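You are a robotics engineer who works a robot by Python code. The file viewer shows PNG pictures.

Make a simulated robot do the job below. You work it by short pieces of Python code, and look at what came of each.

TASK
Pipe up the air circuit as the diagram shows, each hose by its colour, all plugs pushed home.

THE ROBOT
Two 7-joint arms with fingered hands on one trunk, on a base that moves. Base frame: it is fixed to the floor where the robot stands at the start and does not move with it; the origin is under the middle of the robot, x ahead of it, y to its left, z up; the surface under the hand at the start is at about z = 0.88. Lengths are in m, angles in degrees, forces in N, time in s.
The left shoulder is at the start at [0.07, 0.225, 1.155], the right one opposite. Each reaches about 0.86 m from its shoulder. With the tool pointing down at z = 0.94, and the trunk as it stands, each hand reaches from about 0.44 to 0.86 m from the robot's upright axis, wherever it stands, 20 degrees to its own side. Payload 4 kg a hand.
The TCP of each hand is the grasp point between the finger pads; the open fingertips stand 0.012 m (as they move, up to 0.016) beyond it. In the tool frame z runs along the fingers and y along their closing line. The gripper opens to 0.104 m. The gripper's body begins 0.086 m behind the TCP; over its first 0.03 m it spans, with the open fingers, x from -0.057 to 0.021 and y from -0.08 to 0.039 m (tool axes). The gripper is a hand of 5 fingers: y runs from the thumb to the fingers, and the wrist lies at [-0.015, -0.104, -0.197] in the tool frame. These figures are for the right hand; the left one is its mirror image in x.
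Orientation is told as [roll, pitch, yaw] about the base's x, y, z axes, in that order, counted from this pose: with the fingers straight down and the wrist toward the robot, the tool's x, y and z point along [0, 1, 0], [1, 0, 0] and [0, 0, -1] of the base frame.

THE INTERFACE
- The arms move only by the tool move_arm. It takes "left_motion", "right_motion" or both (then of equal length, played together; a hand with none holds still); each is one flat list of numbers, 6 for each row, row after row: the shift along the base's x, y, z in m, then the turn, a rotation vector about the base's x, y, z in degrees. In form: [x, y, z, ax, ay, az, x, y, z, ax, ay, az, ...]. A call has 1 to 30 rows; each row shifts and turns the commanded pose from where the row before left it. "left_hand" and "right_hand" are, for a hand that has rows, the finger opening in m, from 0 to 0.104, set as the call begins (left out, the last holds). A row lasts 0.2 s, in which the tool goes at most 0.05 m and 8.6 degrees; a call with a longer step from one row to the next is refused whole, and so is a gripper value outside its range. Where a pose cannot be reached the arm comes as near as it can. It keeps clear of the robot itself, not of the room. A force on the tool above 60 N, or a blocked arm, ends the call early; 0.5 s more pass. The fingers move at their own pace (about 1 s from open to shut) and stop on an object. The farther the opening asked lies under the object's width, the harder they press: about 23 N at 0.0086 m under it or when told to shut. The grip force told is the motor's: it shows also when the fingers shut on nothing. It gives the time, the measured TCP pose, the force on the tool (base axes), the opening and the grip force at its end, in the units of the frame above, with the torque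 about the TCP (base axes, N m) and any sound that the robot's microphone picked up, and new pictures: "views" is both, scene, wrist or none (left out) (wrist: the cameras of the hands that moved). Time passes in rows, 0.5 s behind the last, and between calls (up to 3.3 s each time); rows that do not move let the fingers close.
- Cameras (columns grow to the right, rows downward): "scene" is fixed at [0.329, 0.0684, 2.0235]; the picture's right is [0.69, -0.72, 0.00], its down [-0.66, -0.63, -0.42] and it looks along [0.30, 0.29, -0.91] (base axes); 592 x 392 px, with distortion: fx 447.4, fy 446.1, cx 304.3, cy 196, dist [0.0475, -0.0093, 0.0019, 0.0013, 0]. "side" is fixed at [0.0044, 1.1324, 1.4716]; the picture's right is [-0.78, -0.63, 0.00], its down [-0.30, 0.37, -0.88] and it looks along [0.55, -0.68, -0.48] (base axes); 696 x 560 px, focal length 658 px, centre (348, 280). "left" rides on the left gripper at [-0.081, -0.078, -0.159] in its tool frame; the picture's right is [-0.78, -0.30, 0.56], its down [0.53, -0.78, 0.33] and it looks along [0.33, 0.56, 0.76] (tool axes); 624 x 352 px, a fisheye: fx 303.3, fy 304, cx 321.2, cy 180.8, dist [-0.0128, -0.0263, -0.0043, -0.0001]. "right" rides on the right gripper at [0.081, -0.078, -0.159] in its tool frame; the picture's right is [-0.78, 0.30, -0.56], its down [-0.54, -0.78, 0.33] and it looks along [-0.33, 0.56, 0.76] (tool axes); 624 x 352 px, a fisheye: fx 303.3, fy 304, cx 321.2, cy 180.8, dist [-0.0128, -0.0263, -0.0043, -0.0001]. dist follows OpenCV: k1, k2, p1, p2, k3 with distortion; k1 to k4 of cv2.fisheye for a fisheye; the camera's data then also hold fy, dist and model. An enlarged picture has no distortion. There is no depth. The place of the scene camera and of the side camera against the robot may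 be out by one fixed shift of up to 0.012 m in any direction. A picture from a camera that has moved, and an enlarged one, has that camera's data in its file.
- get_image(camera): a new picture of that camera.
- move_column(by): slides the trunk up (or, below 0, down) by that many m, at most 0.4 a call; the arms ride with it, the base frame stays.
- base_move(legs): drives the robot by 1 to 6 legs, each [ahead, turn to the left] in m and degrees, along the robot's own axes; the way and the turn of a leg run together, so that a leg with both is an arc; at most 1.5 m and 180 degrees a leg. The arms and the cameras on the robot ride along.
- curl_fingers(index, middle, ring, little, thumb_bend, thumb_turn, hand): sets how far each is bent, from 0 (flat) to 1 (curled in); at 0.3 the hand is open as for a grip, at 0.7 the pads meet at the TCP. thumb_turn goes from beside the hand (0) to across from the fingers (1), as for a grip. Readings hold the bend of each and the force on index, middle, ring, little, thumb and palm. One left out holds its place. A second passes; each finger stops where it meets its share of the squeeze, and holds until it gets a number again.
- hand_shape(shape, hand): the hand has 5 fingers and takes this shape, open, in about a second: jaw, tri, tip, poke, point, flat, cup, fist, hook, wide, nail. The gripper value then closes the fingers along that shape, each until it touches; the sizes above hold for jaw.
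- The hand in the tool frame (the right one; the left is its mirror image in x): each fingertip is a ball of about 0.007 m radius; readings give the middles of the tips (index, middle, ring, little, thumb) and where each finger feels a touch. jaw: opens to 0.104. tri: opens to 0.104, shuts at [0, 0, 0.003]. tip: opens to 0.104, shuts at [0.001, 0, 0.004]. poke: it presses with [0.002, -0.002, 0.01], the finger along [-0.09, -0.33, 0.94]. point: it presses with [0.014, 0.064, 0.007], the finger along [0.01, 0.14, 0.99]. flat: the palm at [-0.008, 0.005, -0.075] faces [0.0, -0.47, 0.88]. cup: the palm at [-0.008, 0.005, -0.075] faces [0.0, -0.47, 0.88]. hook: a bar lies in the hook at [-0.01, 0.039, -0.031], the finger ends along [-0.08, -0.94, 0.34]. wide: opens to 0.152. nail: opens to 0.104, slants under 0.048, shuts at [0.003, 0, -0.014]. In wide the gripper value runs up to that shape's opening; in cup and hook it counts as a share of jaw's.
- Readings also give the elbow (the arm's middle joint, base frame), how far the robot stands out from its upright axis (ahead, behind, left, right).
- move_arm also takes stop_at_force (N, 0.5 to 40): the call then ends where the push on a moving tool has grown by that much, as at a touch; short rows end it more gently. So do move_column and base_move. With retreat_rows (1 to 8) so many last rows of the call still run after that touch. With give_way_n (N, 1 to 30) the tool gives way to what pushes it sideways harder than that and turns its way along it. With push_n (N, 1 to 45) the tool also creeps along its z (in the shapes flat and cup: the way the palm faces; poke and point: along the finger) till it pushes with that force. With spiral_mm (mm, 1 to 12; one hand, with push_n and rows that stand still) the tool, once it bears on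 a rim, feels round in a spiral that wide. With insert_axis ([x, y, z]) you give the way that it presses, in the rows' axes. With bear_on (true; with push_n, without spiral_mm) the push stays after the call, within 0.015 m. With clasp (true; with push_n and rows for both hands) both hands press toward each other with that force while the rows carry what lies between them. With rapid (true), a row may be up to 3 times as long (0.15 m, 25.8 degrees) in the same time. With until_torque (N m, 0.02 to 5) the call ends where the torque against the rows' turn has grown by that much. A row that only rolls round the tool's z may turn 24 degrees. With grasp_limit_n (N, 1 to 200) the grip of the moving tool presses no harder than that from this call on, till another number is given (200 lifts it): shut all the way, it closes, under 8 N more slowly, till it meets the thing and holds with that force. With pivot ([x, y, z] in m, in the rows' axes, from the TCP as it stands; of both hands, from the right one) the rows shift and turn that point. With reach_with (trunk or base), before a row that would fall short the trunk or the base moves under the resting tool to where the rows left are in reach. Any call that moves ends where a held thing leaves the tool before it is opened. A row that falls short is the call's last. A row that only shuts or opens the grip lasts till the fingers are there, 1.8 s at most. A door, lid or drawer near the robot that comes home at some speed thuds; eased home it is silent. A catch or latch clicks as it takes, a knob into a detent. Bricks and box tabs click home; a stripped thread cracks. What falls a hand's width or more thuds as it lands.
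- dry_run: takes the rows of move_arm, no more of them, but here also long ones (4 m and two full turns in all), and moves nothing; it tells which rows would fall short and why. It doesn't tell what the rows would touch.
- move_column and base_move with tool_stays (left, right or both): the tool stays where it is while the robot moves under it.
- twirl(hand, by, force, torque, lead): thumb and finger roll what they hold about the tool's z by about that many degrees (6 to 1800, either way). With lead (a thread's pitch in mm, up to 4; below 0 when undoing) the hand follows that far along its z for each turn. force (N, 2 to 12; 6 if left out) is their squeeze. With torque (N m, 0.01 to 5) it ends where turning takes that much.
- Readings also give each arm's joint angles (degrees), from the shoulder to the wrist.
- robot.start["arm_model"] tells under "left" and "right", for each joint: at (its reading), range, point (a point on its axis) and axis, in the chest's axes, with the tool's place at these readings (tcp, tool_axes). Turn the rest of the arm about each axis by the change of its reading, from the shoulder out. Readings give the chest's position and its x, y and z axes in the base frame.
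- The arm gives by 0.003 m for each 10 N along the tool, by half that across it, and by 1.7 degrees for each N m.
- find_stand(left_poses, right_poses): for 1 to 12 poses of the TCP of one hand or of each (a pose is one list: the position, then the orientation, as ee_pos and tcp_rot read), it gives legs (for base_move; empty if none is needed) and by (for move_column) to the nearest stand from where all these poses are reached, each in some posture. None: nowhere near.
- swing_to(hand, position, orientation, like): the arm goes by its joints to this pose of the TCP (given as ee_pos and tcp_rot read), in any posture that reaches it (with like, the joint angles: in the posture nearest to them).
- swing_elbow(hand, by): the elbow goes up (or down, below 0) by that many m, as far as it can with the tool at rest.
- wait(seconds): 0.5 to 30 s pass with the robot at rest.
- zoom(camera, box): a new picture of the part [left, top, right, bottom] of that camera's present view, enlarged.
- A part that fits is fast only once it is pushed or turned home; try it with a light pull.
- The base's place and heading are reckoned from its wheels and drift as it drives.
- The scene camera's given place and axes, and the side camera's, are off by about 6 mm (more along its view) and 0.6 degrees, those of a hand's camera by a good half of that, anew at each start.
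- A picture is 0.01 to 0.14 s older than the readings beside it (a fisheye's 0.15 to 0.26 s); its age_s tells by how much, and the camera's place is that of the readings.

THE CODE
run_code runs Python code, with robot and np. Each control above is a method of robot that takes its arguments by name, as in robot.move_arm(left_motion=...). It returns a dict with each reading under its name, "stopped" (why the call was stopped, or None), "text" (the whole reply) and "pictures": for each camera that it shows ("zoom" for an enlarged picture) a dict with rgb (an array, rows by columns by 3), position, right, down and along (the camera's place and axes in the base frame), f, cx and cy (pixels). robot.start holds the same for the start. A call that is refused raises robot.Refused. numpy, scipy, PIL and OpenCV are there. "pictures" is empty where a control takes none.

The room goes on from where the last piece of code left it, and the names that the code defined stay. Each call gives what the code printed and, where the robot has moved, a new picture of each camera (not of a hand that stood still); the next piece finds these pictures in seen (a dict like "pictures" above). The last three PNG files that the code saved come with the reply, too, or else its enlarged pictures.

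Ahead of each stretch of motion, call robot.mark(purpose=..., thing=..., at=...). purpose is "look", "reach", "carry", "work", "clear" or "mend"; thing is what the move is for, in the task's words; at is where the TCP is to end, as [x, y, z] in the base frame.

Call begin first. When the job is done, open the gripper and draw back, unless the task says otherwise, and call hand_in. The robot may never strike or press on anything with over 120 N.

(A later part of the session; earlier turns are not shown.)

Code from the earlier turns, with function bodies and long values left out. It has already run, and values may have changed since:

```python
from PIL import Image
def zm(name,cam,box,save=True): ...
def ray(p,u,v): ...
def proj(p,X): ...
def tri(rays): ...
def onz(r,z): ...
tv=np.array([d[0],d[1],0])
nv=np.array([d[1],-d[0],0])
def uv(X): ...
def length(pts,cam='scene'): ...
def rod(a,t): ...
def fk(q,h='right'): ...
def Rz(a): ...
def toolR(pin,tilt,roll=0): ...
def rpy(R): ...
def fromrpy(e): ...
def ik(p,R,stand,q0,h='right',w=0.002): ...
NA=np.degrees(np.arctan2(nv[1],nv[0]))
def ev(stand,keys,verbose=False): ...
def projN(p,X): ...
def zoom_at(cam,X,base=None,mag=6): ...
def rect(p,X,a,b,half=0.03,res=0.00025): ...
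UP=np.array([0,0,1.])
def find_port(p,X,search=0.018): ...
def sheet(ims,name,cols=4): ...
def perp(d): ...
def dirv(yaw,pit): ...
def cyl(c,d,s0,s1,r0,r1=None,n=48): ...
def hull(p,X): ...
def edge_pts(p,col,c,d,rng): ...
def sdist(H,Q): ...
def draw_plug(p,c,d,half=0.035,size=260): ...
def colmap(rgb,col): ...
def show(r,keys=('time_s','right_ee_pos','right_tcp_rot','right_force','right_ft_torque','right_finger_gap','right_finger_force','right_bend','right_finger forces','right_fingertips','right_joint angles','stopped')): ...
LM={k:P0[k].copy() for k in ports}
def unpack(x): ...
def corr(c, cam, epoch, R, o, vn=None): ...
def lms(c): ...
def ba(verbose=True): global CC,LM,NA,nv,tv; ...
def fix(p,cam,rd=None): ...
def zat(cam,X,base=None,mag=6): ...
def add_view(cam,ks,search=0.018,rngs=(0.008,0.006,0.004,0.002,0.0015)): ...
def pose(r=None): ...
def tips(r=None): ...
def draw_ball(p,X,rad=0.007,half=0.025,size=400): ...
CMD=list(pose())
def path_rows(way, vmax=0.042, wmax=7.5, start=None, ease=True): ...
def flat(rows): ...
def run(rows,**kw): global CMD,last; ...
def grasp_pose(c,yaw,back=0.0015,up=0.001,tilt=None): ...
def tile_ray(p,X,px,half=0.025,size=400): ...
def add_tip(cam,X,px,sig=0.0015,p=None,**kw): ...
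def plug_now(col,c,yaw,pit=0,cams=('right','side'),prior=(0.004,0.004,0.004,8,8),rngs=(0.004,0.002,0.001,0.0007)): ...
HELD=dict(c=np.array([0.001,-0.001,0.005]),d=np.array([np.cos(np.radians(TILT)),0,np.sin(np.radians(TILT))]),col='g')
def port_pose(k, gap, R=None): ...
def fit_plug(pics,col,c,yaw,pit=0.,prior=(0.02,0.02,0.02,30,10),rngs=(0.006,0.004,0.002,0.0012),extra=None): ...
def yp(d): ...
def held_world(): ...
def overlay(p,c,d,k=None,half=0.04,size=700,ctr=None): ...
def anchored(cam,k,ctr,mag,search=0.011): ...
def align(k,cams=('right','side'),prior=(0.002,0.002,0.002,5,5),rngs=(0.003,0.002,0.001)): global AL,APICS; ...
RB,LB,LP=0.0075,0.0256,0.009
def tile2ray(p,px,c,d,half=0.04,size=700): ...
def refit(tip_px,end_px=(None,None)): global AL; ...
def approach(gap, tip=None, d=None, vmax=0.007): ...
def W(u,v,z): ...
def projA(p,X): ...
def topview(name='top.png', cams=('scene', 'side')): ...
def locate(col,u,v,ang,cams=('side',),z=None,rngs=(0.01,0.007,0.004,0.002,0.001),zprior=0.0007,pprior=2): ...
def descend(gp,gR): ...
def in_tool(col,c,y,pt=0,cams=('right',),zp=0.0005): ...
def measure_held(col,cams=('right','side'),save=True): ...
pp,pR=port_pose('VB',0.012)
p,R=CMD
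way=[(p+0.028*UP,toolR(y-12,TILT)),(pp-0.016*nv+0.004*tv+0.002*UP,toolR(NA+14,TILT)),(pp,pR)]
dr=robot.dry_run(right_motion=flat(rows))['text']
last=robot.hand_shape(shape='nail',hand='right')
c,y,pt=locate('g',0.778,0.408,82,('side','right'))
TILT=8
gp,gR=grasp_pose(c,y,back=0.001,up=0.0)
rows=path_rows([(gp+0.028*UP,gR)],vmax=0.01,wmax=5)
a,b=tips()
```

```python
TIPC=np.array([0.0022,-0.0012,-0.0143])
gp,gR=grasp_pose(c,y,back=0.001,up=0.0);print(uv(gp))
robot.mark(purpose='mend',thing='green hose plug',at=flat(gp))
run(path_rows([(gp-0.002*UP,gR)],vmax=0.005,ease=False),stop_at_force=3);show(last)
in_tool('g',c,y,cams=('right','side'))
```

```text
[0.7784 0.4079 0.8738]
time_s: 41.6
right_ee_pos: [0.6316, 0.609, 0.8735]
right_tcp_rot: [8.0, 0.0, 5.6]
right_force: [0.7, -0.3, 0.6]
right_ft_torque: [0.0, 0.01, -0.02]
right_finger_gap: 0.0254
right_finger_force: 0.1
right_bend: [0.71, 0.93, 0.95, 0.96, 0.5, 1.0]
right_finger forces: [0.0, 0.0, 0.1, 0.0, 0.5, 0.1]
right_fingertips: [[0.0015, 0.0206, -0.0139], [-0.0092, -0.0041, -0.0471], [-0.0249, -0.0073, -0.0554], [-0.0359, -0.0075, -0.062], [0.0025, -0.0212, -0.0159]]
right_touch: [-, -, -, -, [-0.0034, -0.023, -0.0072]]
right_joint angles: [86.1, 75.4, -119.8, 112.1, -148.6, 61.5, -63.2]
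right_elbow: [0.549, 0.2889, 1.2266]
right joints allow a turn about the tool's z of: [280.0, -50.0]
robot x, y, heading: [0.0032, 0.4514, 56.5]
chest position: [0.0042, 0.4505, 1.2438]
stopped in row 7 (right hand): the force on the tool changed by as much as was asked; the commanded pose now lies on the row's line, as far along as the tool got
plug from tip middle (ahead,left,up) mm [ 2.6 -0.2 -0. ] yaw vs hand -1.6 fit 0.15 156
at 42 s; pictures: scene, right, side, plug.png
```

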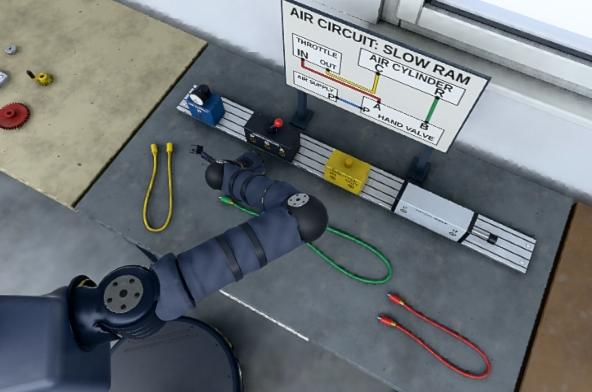

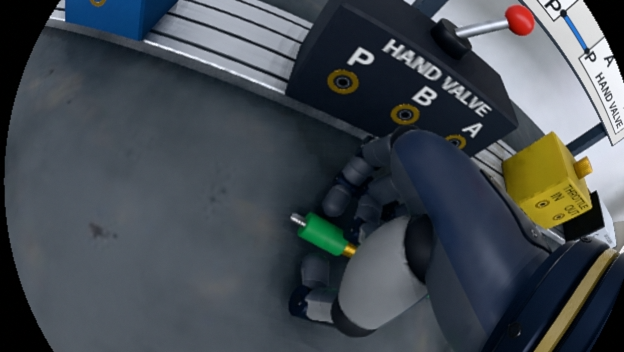

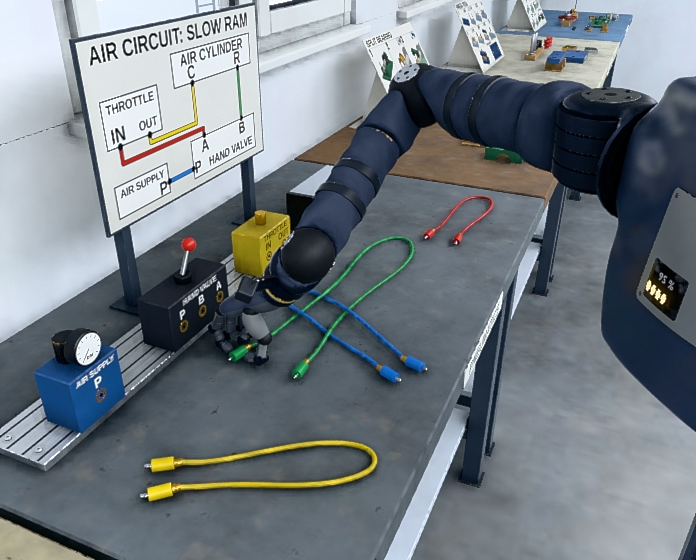

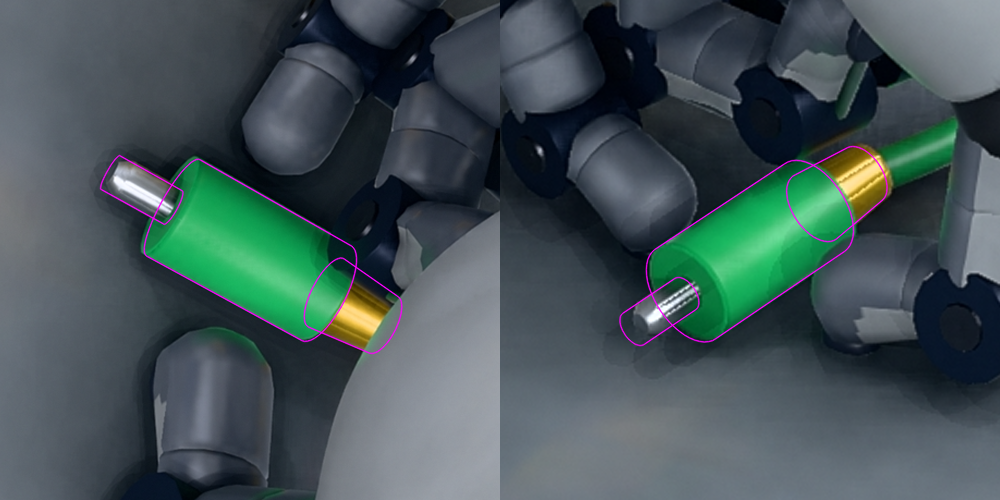

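```python
run([[0]*6],right_hand=0.0);show(last)
a,b=tips();zat('side',(a+b)/2,mag=6);zat('right',(a+b)/2,mag=4)
```

```text
time_s: 42.3
right_ee_pos: [0.6317, 0.6091, 0.8735]
right_tcp_rot: [8.0, -0.1, 5.6]
right_force: [-0.1, -0.5, -0.1]
right_mean force: [-0.06, 0.12, 0.94]
right_ft_torque: [0.0, -0.02, 0.0]
right_finger_gap: 0.0152
right_finger_force: 0.0
right_bend: [0.73, 0.93, 0.95, 0.96, 0.5, 1.0]
right_finger forces: [0.9, 0.1, 0.0, 0.1, 0.6, 0.0]
right_fingertips: [[0.0027, 0.0133, -0.0129], [-0.0092, -0.0041, -0.0471], [-0.0249, -0.0073, -0.0554], [-0.0359, -0.0075, -0.062], [0.0021, -0.0162, -0.0148]]
right_touch: [[0.0033, 0.0107, -0.0101], -, -, -, [-0.0004, -0.0118, -0.0124]]
right_joint angles: [86.0, 75.4, -119.8, 112.1, -148.7, 61.5, -63.2]
right_elbow: [0.549, 0.2889, 1.2266]
right joints allow a turn about the tool's z of: [280.0, -50.0]
robot x, y, heading: [0.0032, 0.4514, 56.5]
chest position: [0.0043, 0.4505, 1.2438]
at 42 s; pictures: scene, right, side, 300_zoom.png, 302_zoom.png
```

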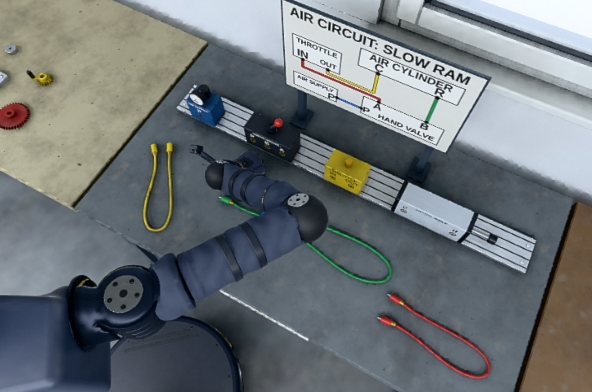

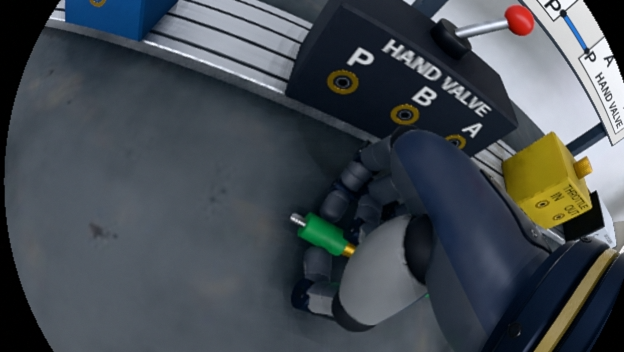

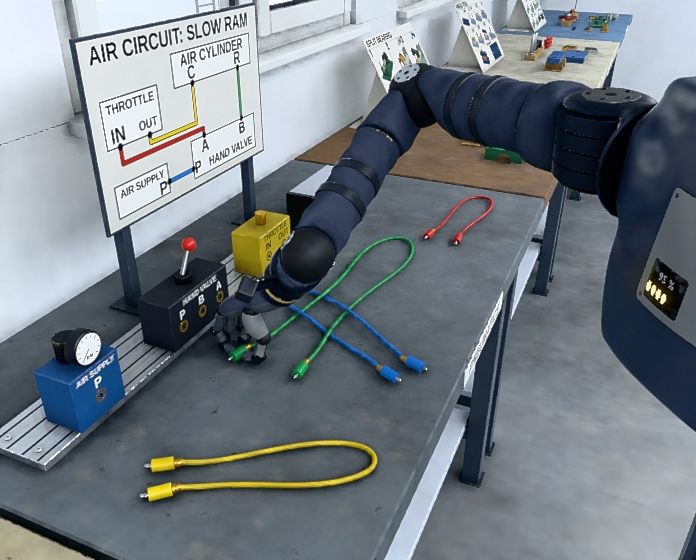

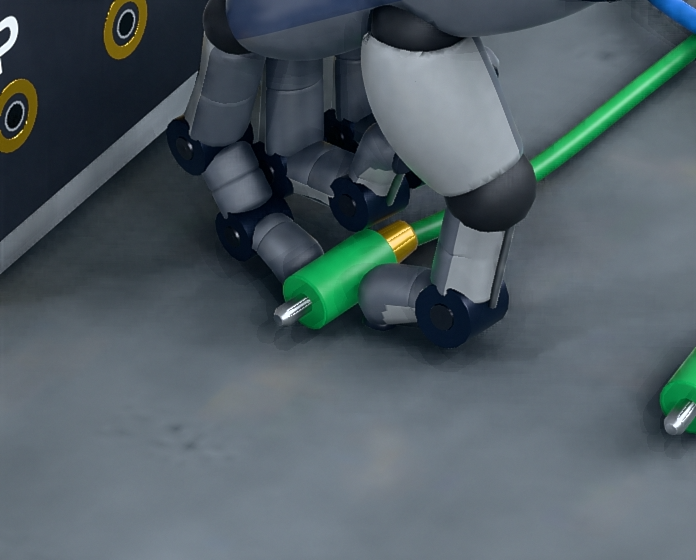

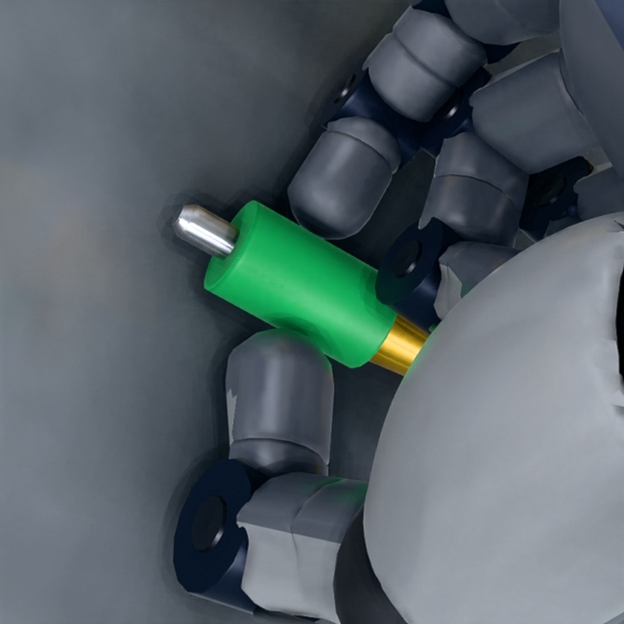

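```python
last=robot.wait(seconds=1.0);show(last)
a,b=tips();zat('side',(a+b)/2,mag=6);zat('right',(a+b)/2,mag=4)
```

```text
time_s: 43.3
right_ee_pos: [0.6317, 0.6092, 0.8731]
right_tcp_rot: [8.0, 0.0, 5.6]
right_force: [0.2, 0.0, -0.4]
right_mean force: [0.25, -0.2, 0.36]
right_ft_torque: [-0.01, -0.04, 0.0]
right_finger_gap: 0.0082
right_finger_force: 23.0
right_bend: [0.75, 0.98, 0.99, 1.0, 0.5, 1.0]
right_finger forces: [20.4, 0.0, 0.1, 0.1, 20.4, 0.1]
right_fingertips: [[0.0029, 0.0103, -0.0138], [-0.0092, -0.0037, -0.0535], [-0.0251, -0.0063, -0.0617], [-0.0365, -0.0069, -0.0667], [0.0018, -0.0127, -0.0163]]
right_touch: [[0.0027, 0.0067, -0.0138], -, -, -, [0.0024, -0.0084, -0.015]]
right_joint angles: [86.0, 75.4, -119.8, 112.1, -148.7, 61.4, -63.1]
right_elbow: [0.5456, 0.2925, 1.2279]
robot x, y, heading: [0.0032, 0.4514, 56.5]
chest position: [0.0043, 0.4506, 1.2438]
at 43 s; pictures: scene, right, side, 306_zoom.png, 308_zoom.png
```

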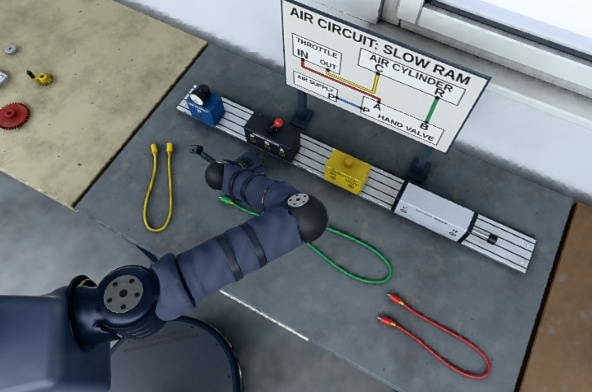

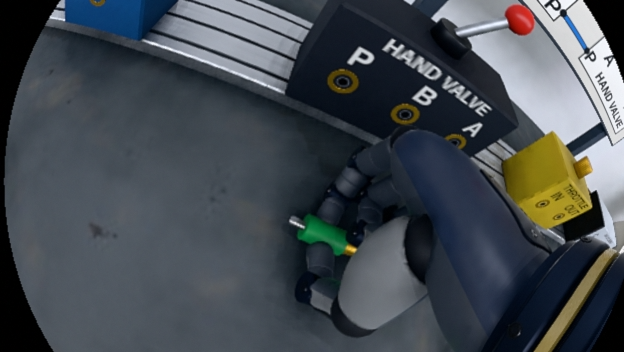

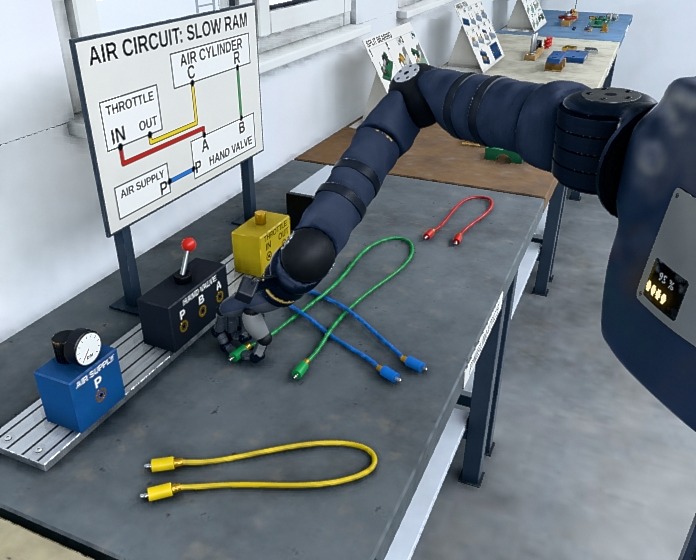

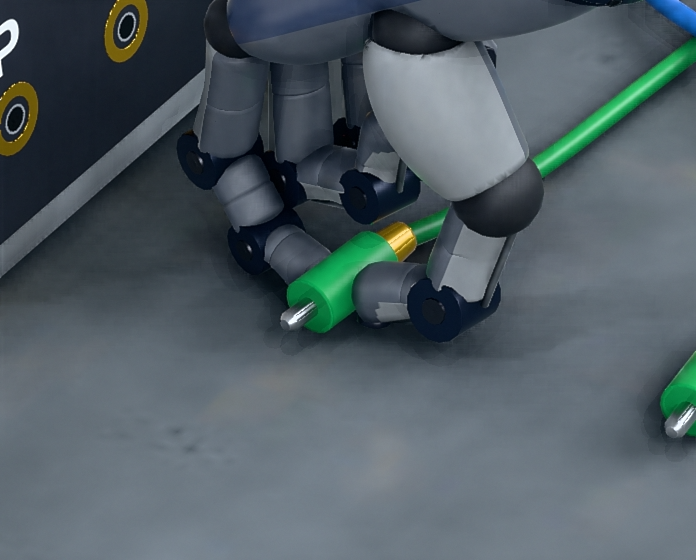

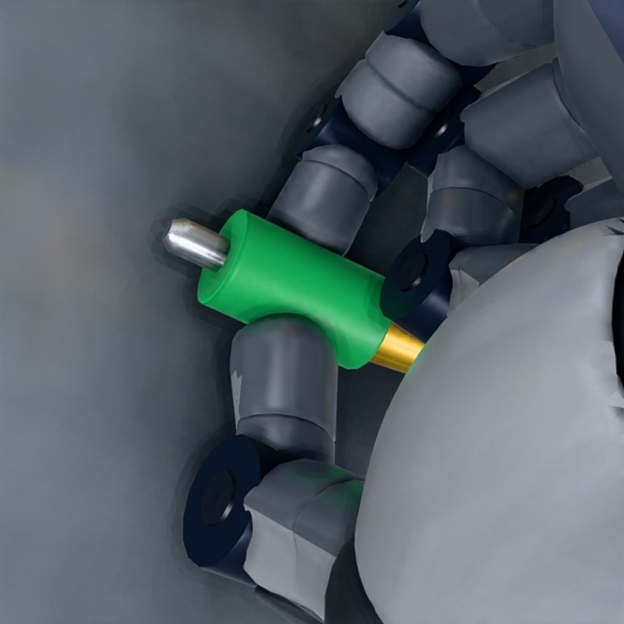

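```python
measure_held('g',cams=('right',))
pp,pR=port_pose('VB',0.012);print(uv(pp),rpy(pR))
p,R=CMD
way=[(p+0.025*UP,toolR(y-6,TILT)),(pp-0.018*nv+0.004*tv+0.002*UP,toolR(NA+14,TILT)),(pp,pR)]
rows=path_rows(way,vmax=0.014,wmax=7);print(len(rows))
dr=robot.dry_run(right_motion=flat(np.r_[rows,[np.r_[0.022*nv,0,0,0]]]))['text'];print(dr)
if 'every row is in reach' in dr:
    robot.mark(purpose='carry',thing='green hose plug to hand valve port B',at=flat(port_pose('VB',-LP)[0]))
    run(rows);show(last)
    c,d=held_world();zat('side',c+0.015*d,mag=6);zat('right',c+0.015*d,mag=3.2)
```

```text
held {'c': array([ 0.0053, -0.0008, -0.0151]), 'd': array([ 0.9898, -0.0602,  0.1288]), 'col': 'g'} pitch 0.6 fit 0.15 64
[0.8213 0.3784 0.9114] [  7.4136  -0.0177 -77.1798]
15
every row is in reach
right fingertips at the last pose, as now bent (base frame): [[0.708, 0.591, 0.925], [0.688, 0.6, 0.963], [0.671, 0.6, 0.969], [0.66, 0.597, 0.973], [0.701, 0.613, 0.927]]
time_s: 46.7
right_ee_pos: [0.6827, 0.593, 0.9117]
right_tcp_rot: [7.2, 0.1, -77.2]
right_force: [0.4, 0.3, -1.2]
right_ft_torque: [-0.01, -0.04, 0.05]
right_finger_gap: 0.0081
right_finger_force: 22.7
right_bend: [0.75, 1.0, 1.0, 1.0, 0.5, 1.0]
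right_finger forces: [21.1, 0.1, 0.0, 0.0, 20.9, 0.0]
right_fingertips: [[0.0029, 0.0103, -0.0138], [-0.0086, -0.0015, -0.0573], [-0.0248, -0.004, -0.0658], [-0.0371, -0.0056, -0.071], [0.0006, -0.0129, -0.0162]]
right_touch: [[0.003, 0.0058, -0.0134], -, -, -, [0.002, -0.0082, -0.0147]]
right_joint angles: [84.2, 56.1, -106.4, 80.9, -108.4, 101.4, -17.0]
right_elbow: [0.5587, 0.405, 1.2192]
right joints allow a turn about the tool's z of: [200.0, -130.0]
robot x, y, heading: [0.0032, 0.4514, 56.5]
chest position: [0.0047, 0.4501, 1.2437]
at 47 s; pictures: scene, right, side, held.png
```

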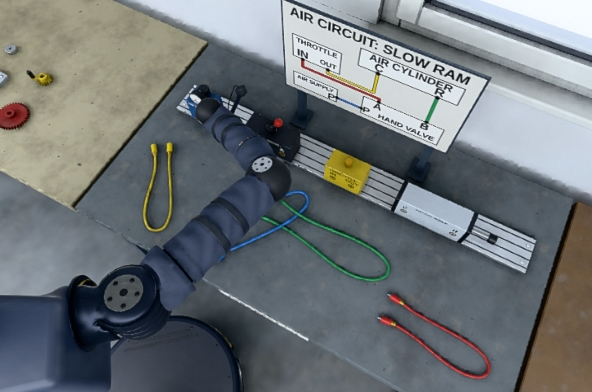

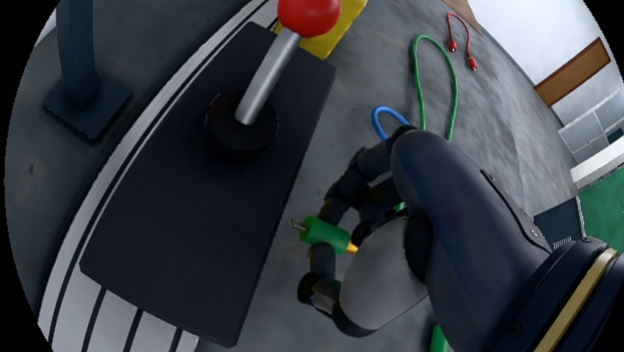

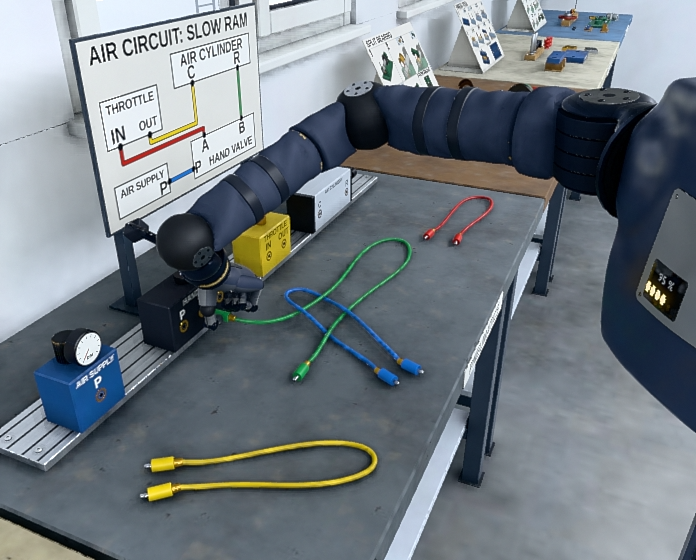

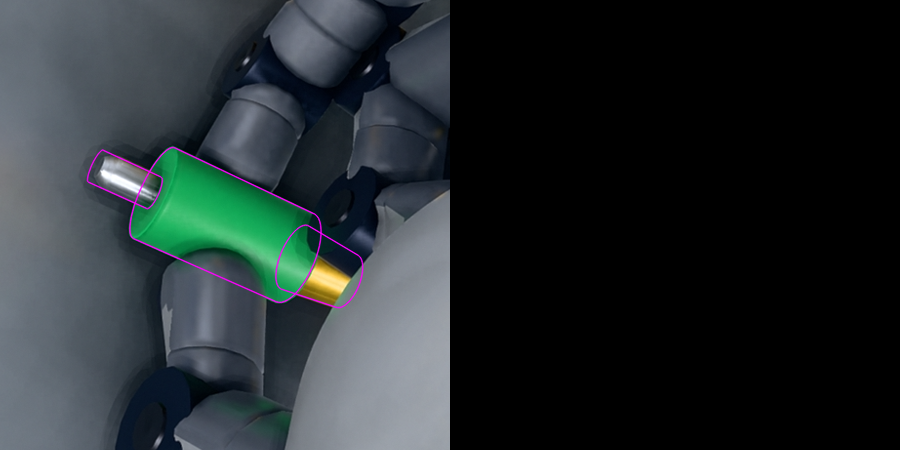

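```python
c,d=held_world()
PS=anchored('side','VP',c+0.018*d,6);PR=zat('right',c+0.015*d,mag=3.2)
c2,y2,p2,e,n=fit_plug([PR,PS],'g',c,*yp(d),prior=(0.002,0.002,0.002,5,5),rngs=(0.003,0.002,0.001));d2=dirv(y2,p2)
print(np.round(uv(c2+d2*(LB/2+LP)-LM['VB'])*1000,1),y2-NA,p2,e,n,uv(c2-c))
sheet([overlay(p,c2,d2,'VB') for p in (PR,PS)],'plug.png',2)
Image.fromarray(PS['rgb']).save('side6.png')
PB=fix(robot.zoom(camera='right',box=[60,0,412,352])['pictures']['zoom'],'right');Image.fromarray((255*(PB['rgb']/255.)**0.6).astype(np.uint8)).save('box.png')
```

```text
side port score 0.85 shift mm [ 0.3 -0.5  0.9]
[-14.8   0.1   0.4] 2.206268029140798 1.1995482270391455 0.10077074648664319 110 [-0.003  -0.0003 -0.0003]
at 47 s; pictures: plug.png, side6.png, box.png
```

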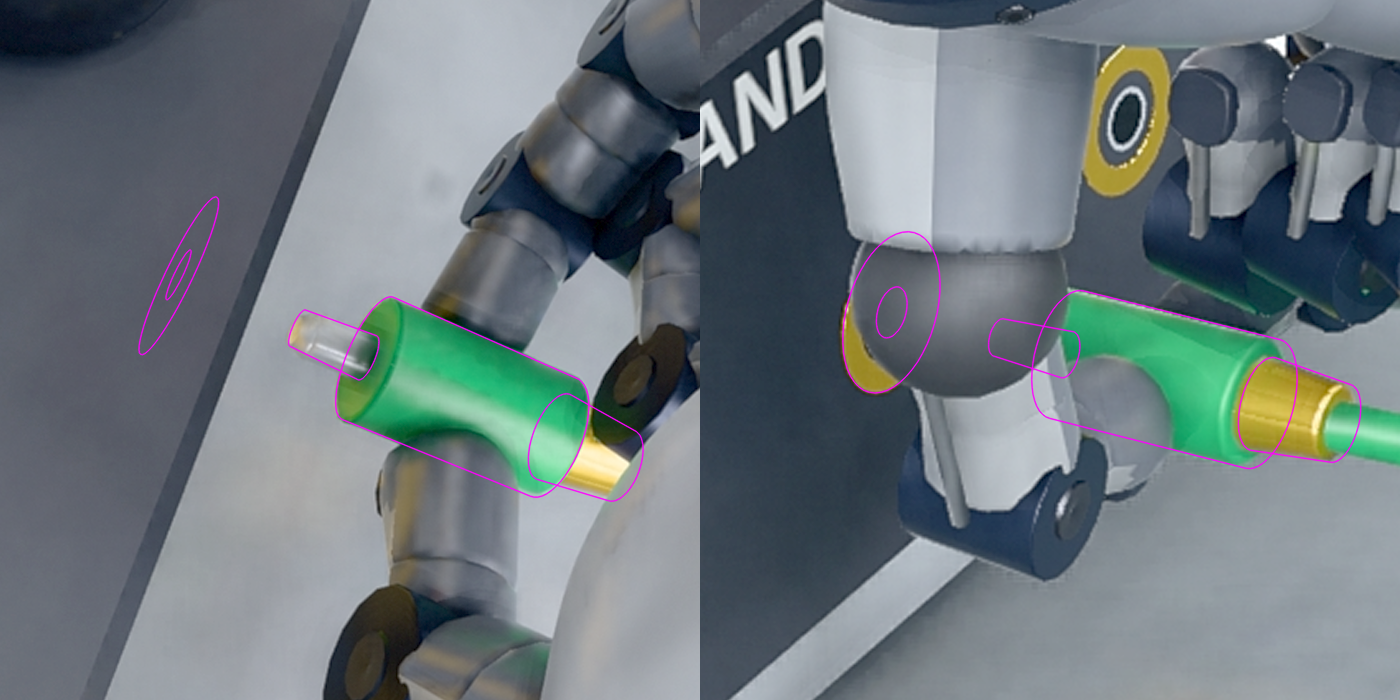

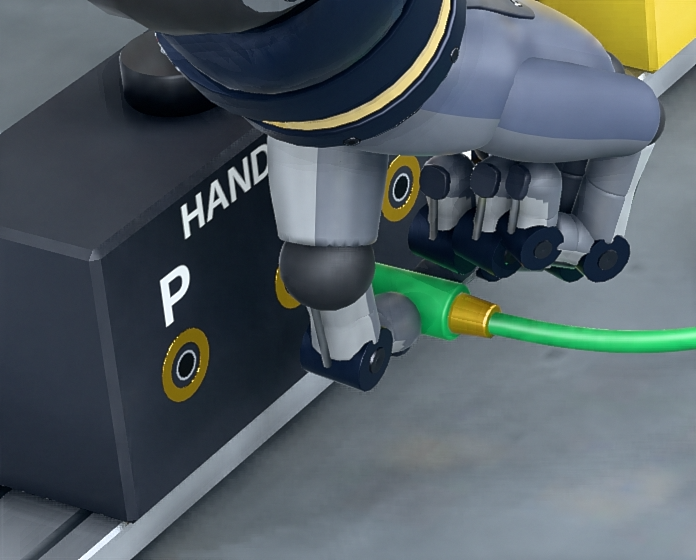

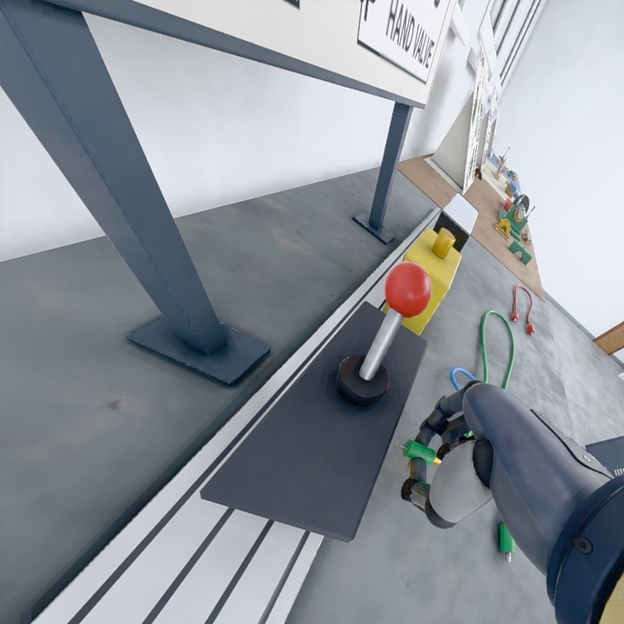

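```python
def brief(r=None):
    r=r or last;T=np.array(r['right_fingertips']);F=np.array(r.get('right_mean force',r['right_force']))
    print('t',r['time_s'],'uv',np.round(uv(np.array(r['right_ee_pos']))*1000,1),'F uvz',np.round(uv(F),1),'gap',r['right_finger_gap'],'grip',r['right_finger_force'],'ff',r['right_finger forces'])
    print('   tips',np.round(T[0]*1000,1),np.round(T[4]*1000,1),'touch',r.get('right_touch'),'| stopped:',r['stopped'])
    for l in r['text'].split('\n'):
        if 'sound' in l or 'click' in l or 'thud' in l or 'went since' in l or 'heard' in l or 'micro' in l: print('   >>',l)
def steps(ds,lat=np.zeros(3)):
    rows=[np.r_[x*nv,0,0,0] for x in ds];rows[0][:3]+=lat;return rows
def look_in(k,ref):
    c,d=held_world();PS=anchored('side',ref,c+0.012*d,6);PR=zat('right',c+0.005*d,mag=3.5)
    pics=[q for q in (PR,PS) if q is not None]
    c2,y2,p2,e,n=fit_plug(pics,HELD['col'],c,*yp(d),prior=(0.003,0.003,0.003,6,6),rngs=(0.004,0.002,0.001));d2=dirv(y2,p2)
    print('tip-port',np.round(uv(c2+d2*(LB/2+LP)-LM[k])*1000,1),'yaw',round(y2-NA,1),'pitch',round(p2,1),'fit',round(e,2),n,'vs model',np.round(uv(c2-c)*1000,1))
    sheet([overlay(q,c2,d2,k,ctr=c2+0.005*d2) for q in pics],'plug.png',2);return c2,d2
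p,R=pose();HELD.update(c=R.T@(c2-p),d=R.T@d2)
robot.mark(purpose='work',thing='green hose plug into hand valve port B',at=flat(port_pose('VB',-LP)[0]))
brief()
run(steps([0.0035]*3+[0.001]*9,lat=0.0003*tv-0.0004*UP),stop_at_force=4);brief()
look_in('VB','VP')
```

```text
t 46.7 uv [821.5 378.  911.7] F uvz [ 0.5  0.2 -1.2] gap 0.0081 grip 22.7 ff [21.1, 0.1, 0.0, 0.0, 20.9, 0.0]
   tips [  2.9  10.3 -13.8] [  0.6 -12.9 -16.2] touch [[0.003, 0.0058, -0.0134], None, None, None, [0.002, -0.0082, -0.0147]] | stopped: None
t 49.4 uv [837.9 378.7 910.4] F uvz [-1.  -0.5 -1.9] gap 0.0075 grip 22.7 ff [20.3, 0.0, 0.1, 0.1, 19.5, 0.0]
   tips [  2.9  10.3 -13.8] [  3.5 -13.2 -14.5] touch [[0.0026, 0.0059, -0.0144], None, None, None, [0.003, -0.0073, -0.0149]] | stopped: stopped in row 11 (right hand): the force on the tool changed by as much as was asked; the commanded pose now lies on the row's line, as far along as the tool got
side port score 0.81 shift mm [ 0.2 -0.5  0.9]
tip-port [2.4 0.3 0.6] yaw -1.7 pitch 2.0 fit 0.08 84 vs model [0.9 1.  1.2]
at 49 s; pictures: scene, right, side, plug.png
```

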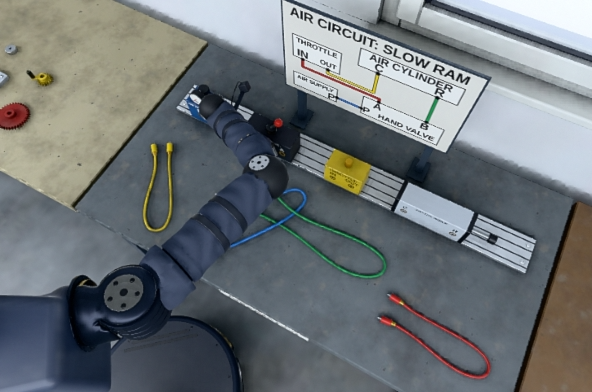

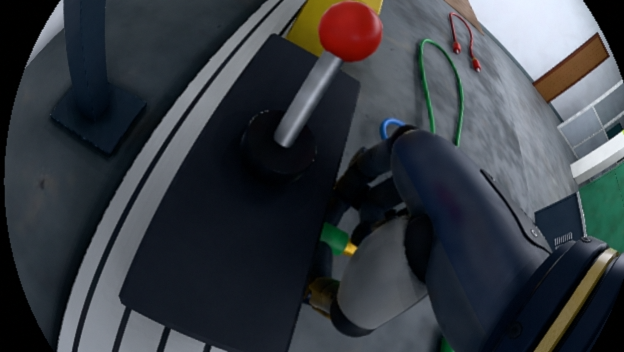

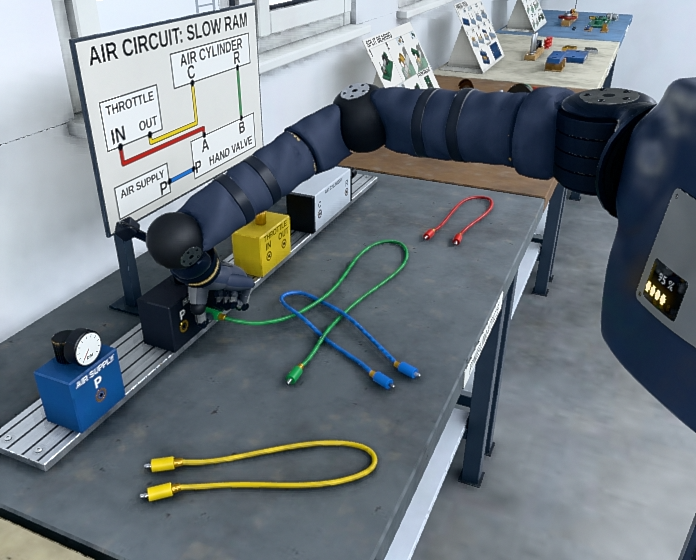

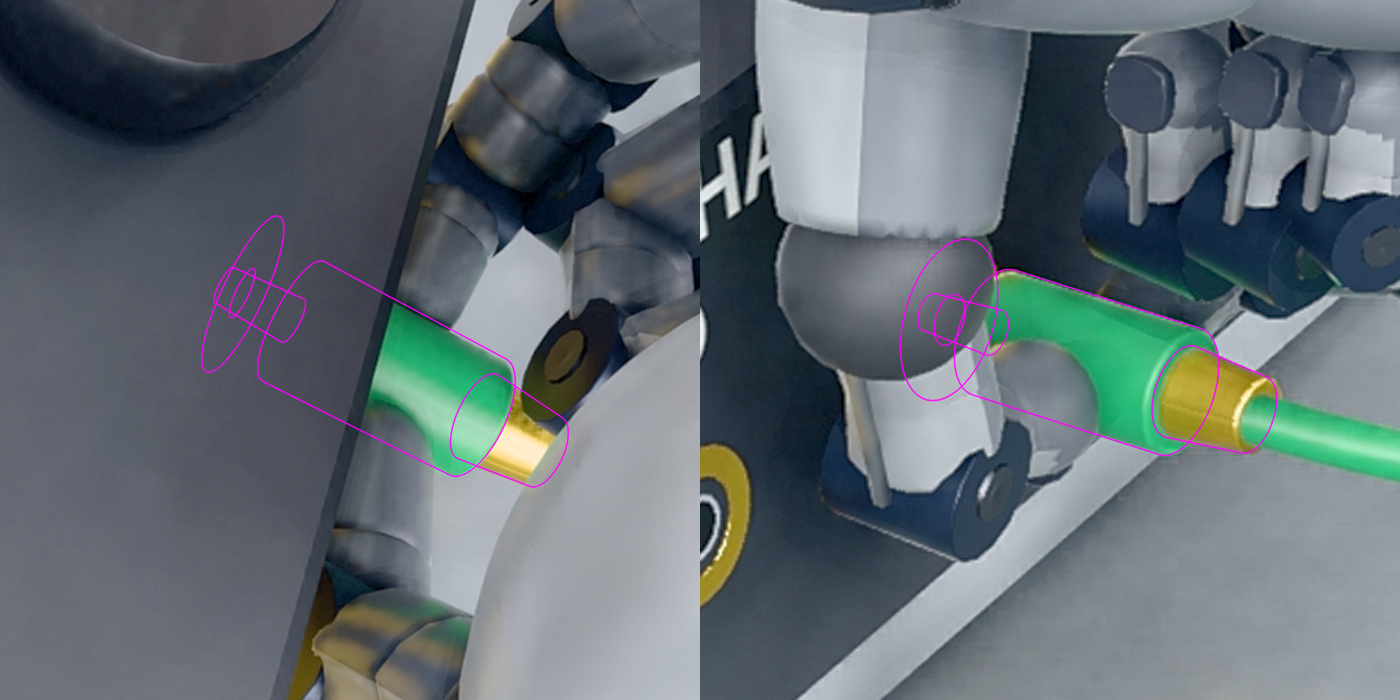

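```python
run(steps([0.001]*8,lat=-0.0005*tv),stop_at_force=10);brief()
look_in('VB','VP')
```

```text
t 51.3 uv [841.9 377.6 910. ] F uvz [-11.2  -2.   -1.3] gap 0.0075 grip 23.2 ff [20.7, 0.0, 0.0, 0.0, 18.9, 0.0]
   tips [  2.9  10.3 -13.8] [  1.  -13.4 -15.1] touch [[0.0023, 0.0058, -0.0144], None, None, None, [0.0021, -0.0076, -0.0151]] | stopped: None
side port score 0.81 shift mm [ 0.2 -0.5  0.9]
tip-port [4.3 0.3 0.8] yaw -0.0 pitch 0.1 fit 0.09 82 vs model [-1.4  1.3  2.5]
at 51 s; pictures: scene, right, side, plug.png
```

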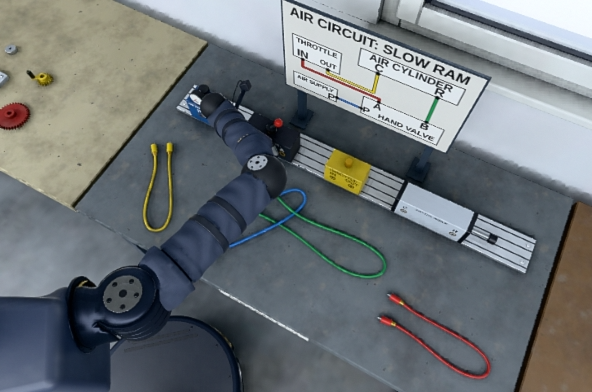

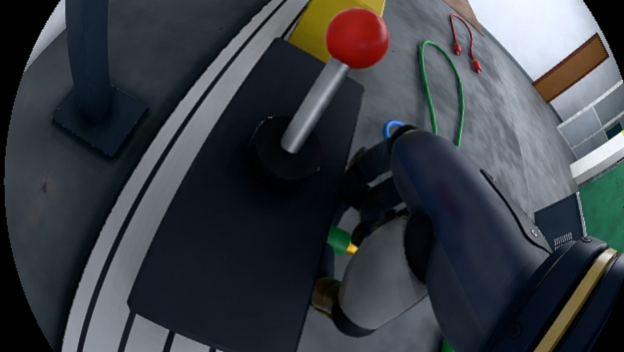

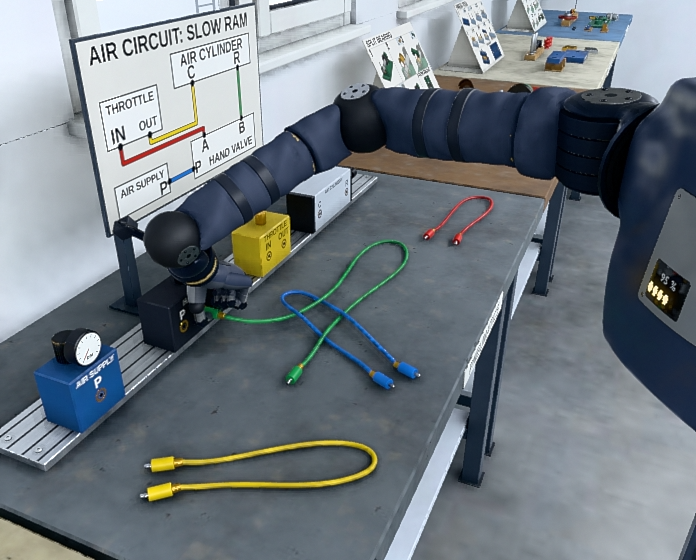

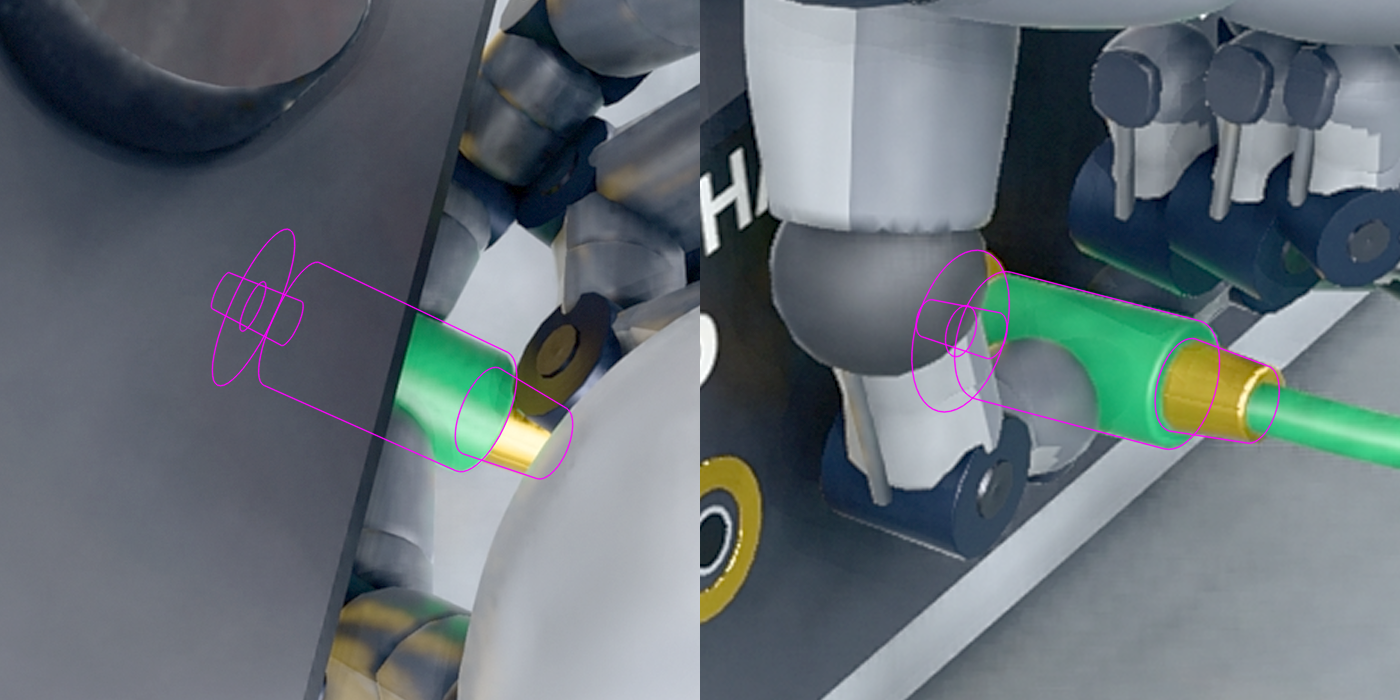

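```python
run(steps([0.001]*4),stop_at_force=8);brief()
look_in('VB','VP')
```

```text
t 52.4 uv [846.2 377.2 911. ] F uvz [-11.3  -2.6  -2. ] gap 0.0075 grip 22.5 ff [20.8, 0.0, 0.0, 0.1, 18.9, 0.0]
   tips [  2.9  10.3 -13.8] [  1.  -13.4 -15.1] touch [[0.0028, 0.0077, -0.0144], None, None, None, [0.001, -0.0076, -0.0153]] | stopped: None
   >> heard: snap
side port score 0.83 shift mm [ 0.2 -0.5  0.9]
tip-port [ 9.1 -0.4  0.2] yaw 1.4 pitch 0.8 fit 0.1 77 vs model [-0.9  0.5  0.7]
at 53 s; pictures: scene, right, side, plug.png
```

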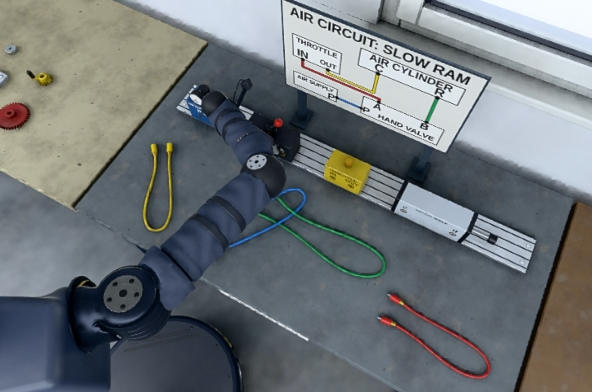

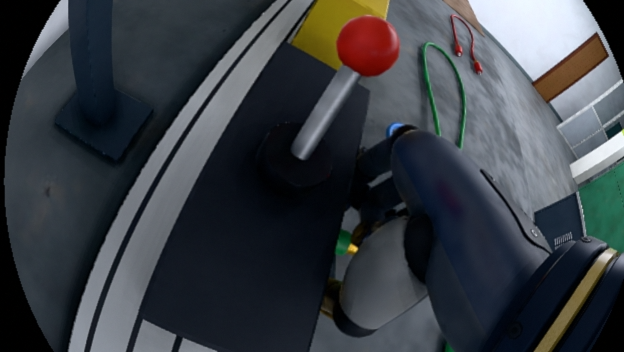

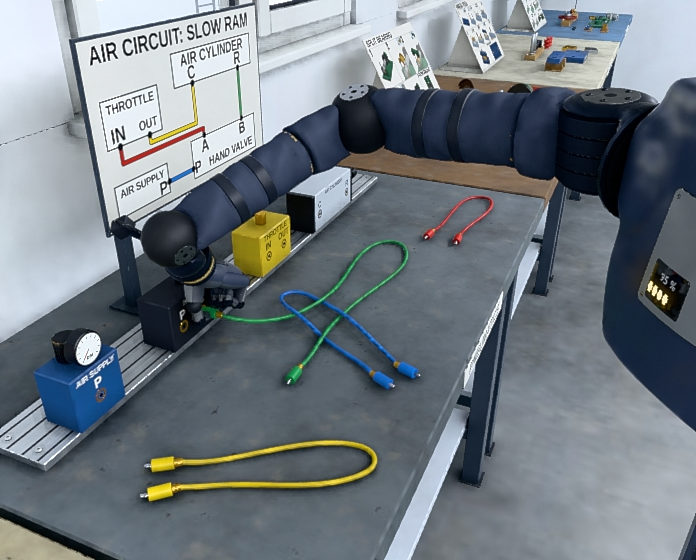

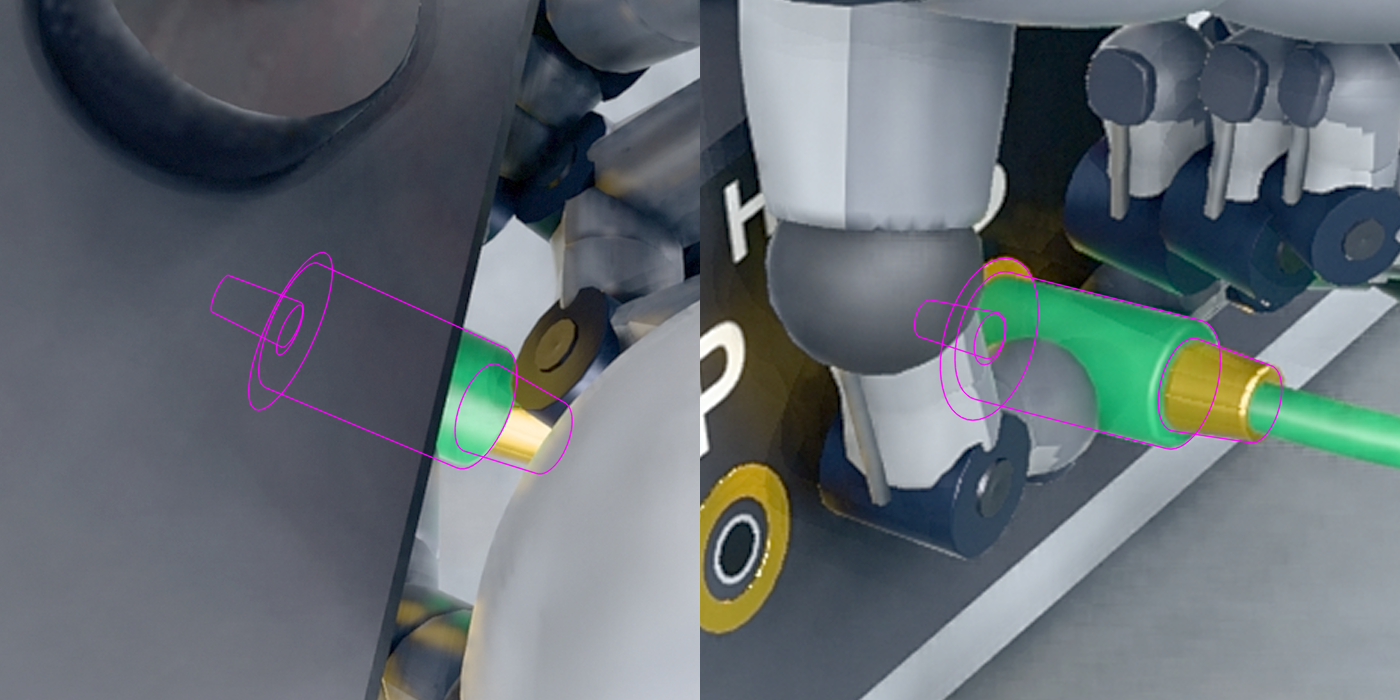

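```python
run(steps([0.001]*2),stop_at_force=6);brief()
look_in('VB','VP');print(uv(CMD[0]))
```

```text
t 53.2 uv [846.6 377.3 911.2] F uvz [-14.1  -2.2  -1.9] gap 0.0074 grip 23.3 ff [20.6, 0.0, 0.0, 0.0, 18.7, 0.0]
   tips [  2.9  10.3 -13.8] [  1.  -13.4 -15.1] touch [[0.0023, 0.0072, -0.0142], None, None, None, [0.0005, -0.008, -0.0145]] | stopped: None
side port score 0.82 shift mm [ 0.2 -0.5  0.8]
tip-port [ 9.3 -0.3  0.4] yaw 1.7 pitch 1.1 fit 0.11 77 vs model [-1.1  0.5  0.5]
[0.8519 0.3782 0.9104]
at 53 s; pictures: scene, side, plug.png
```

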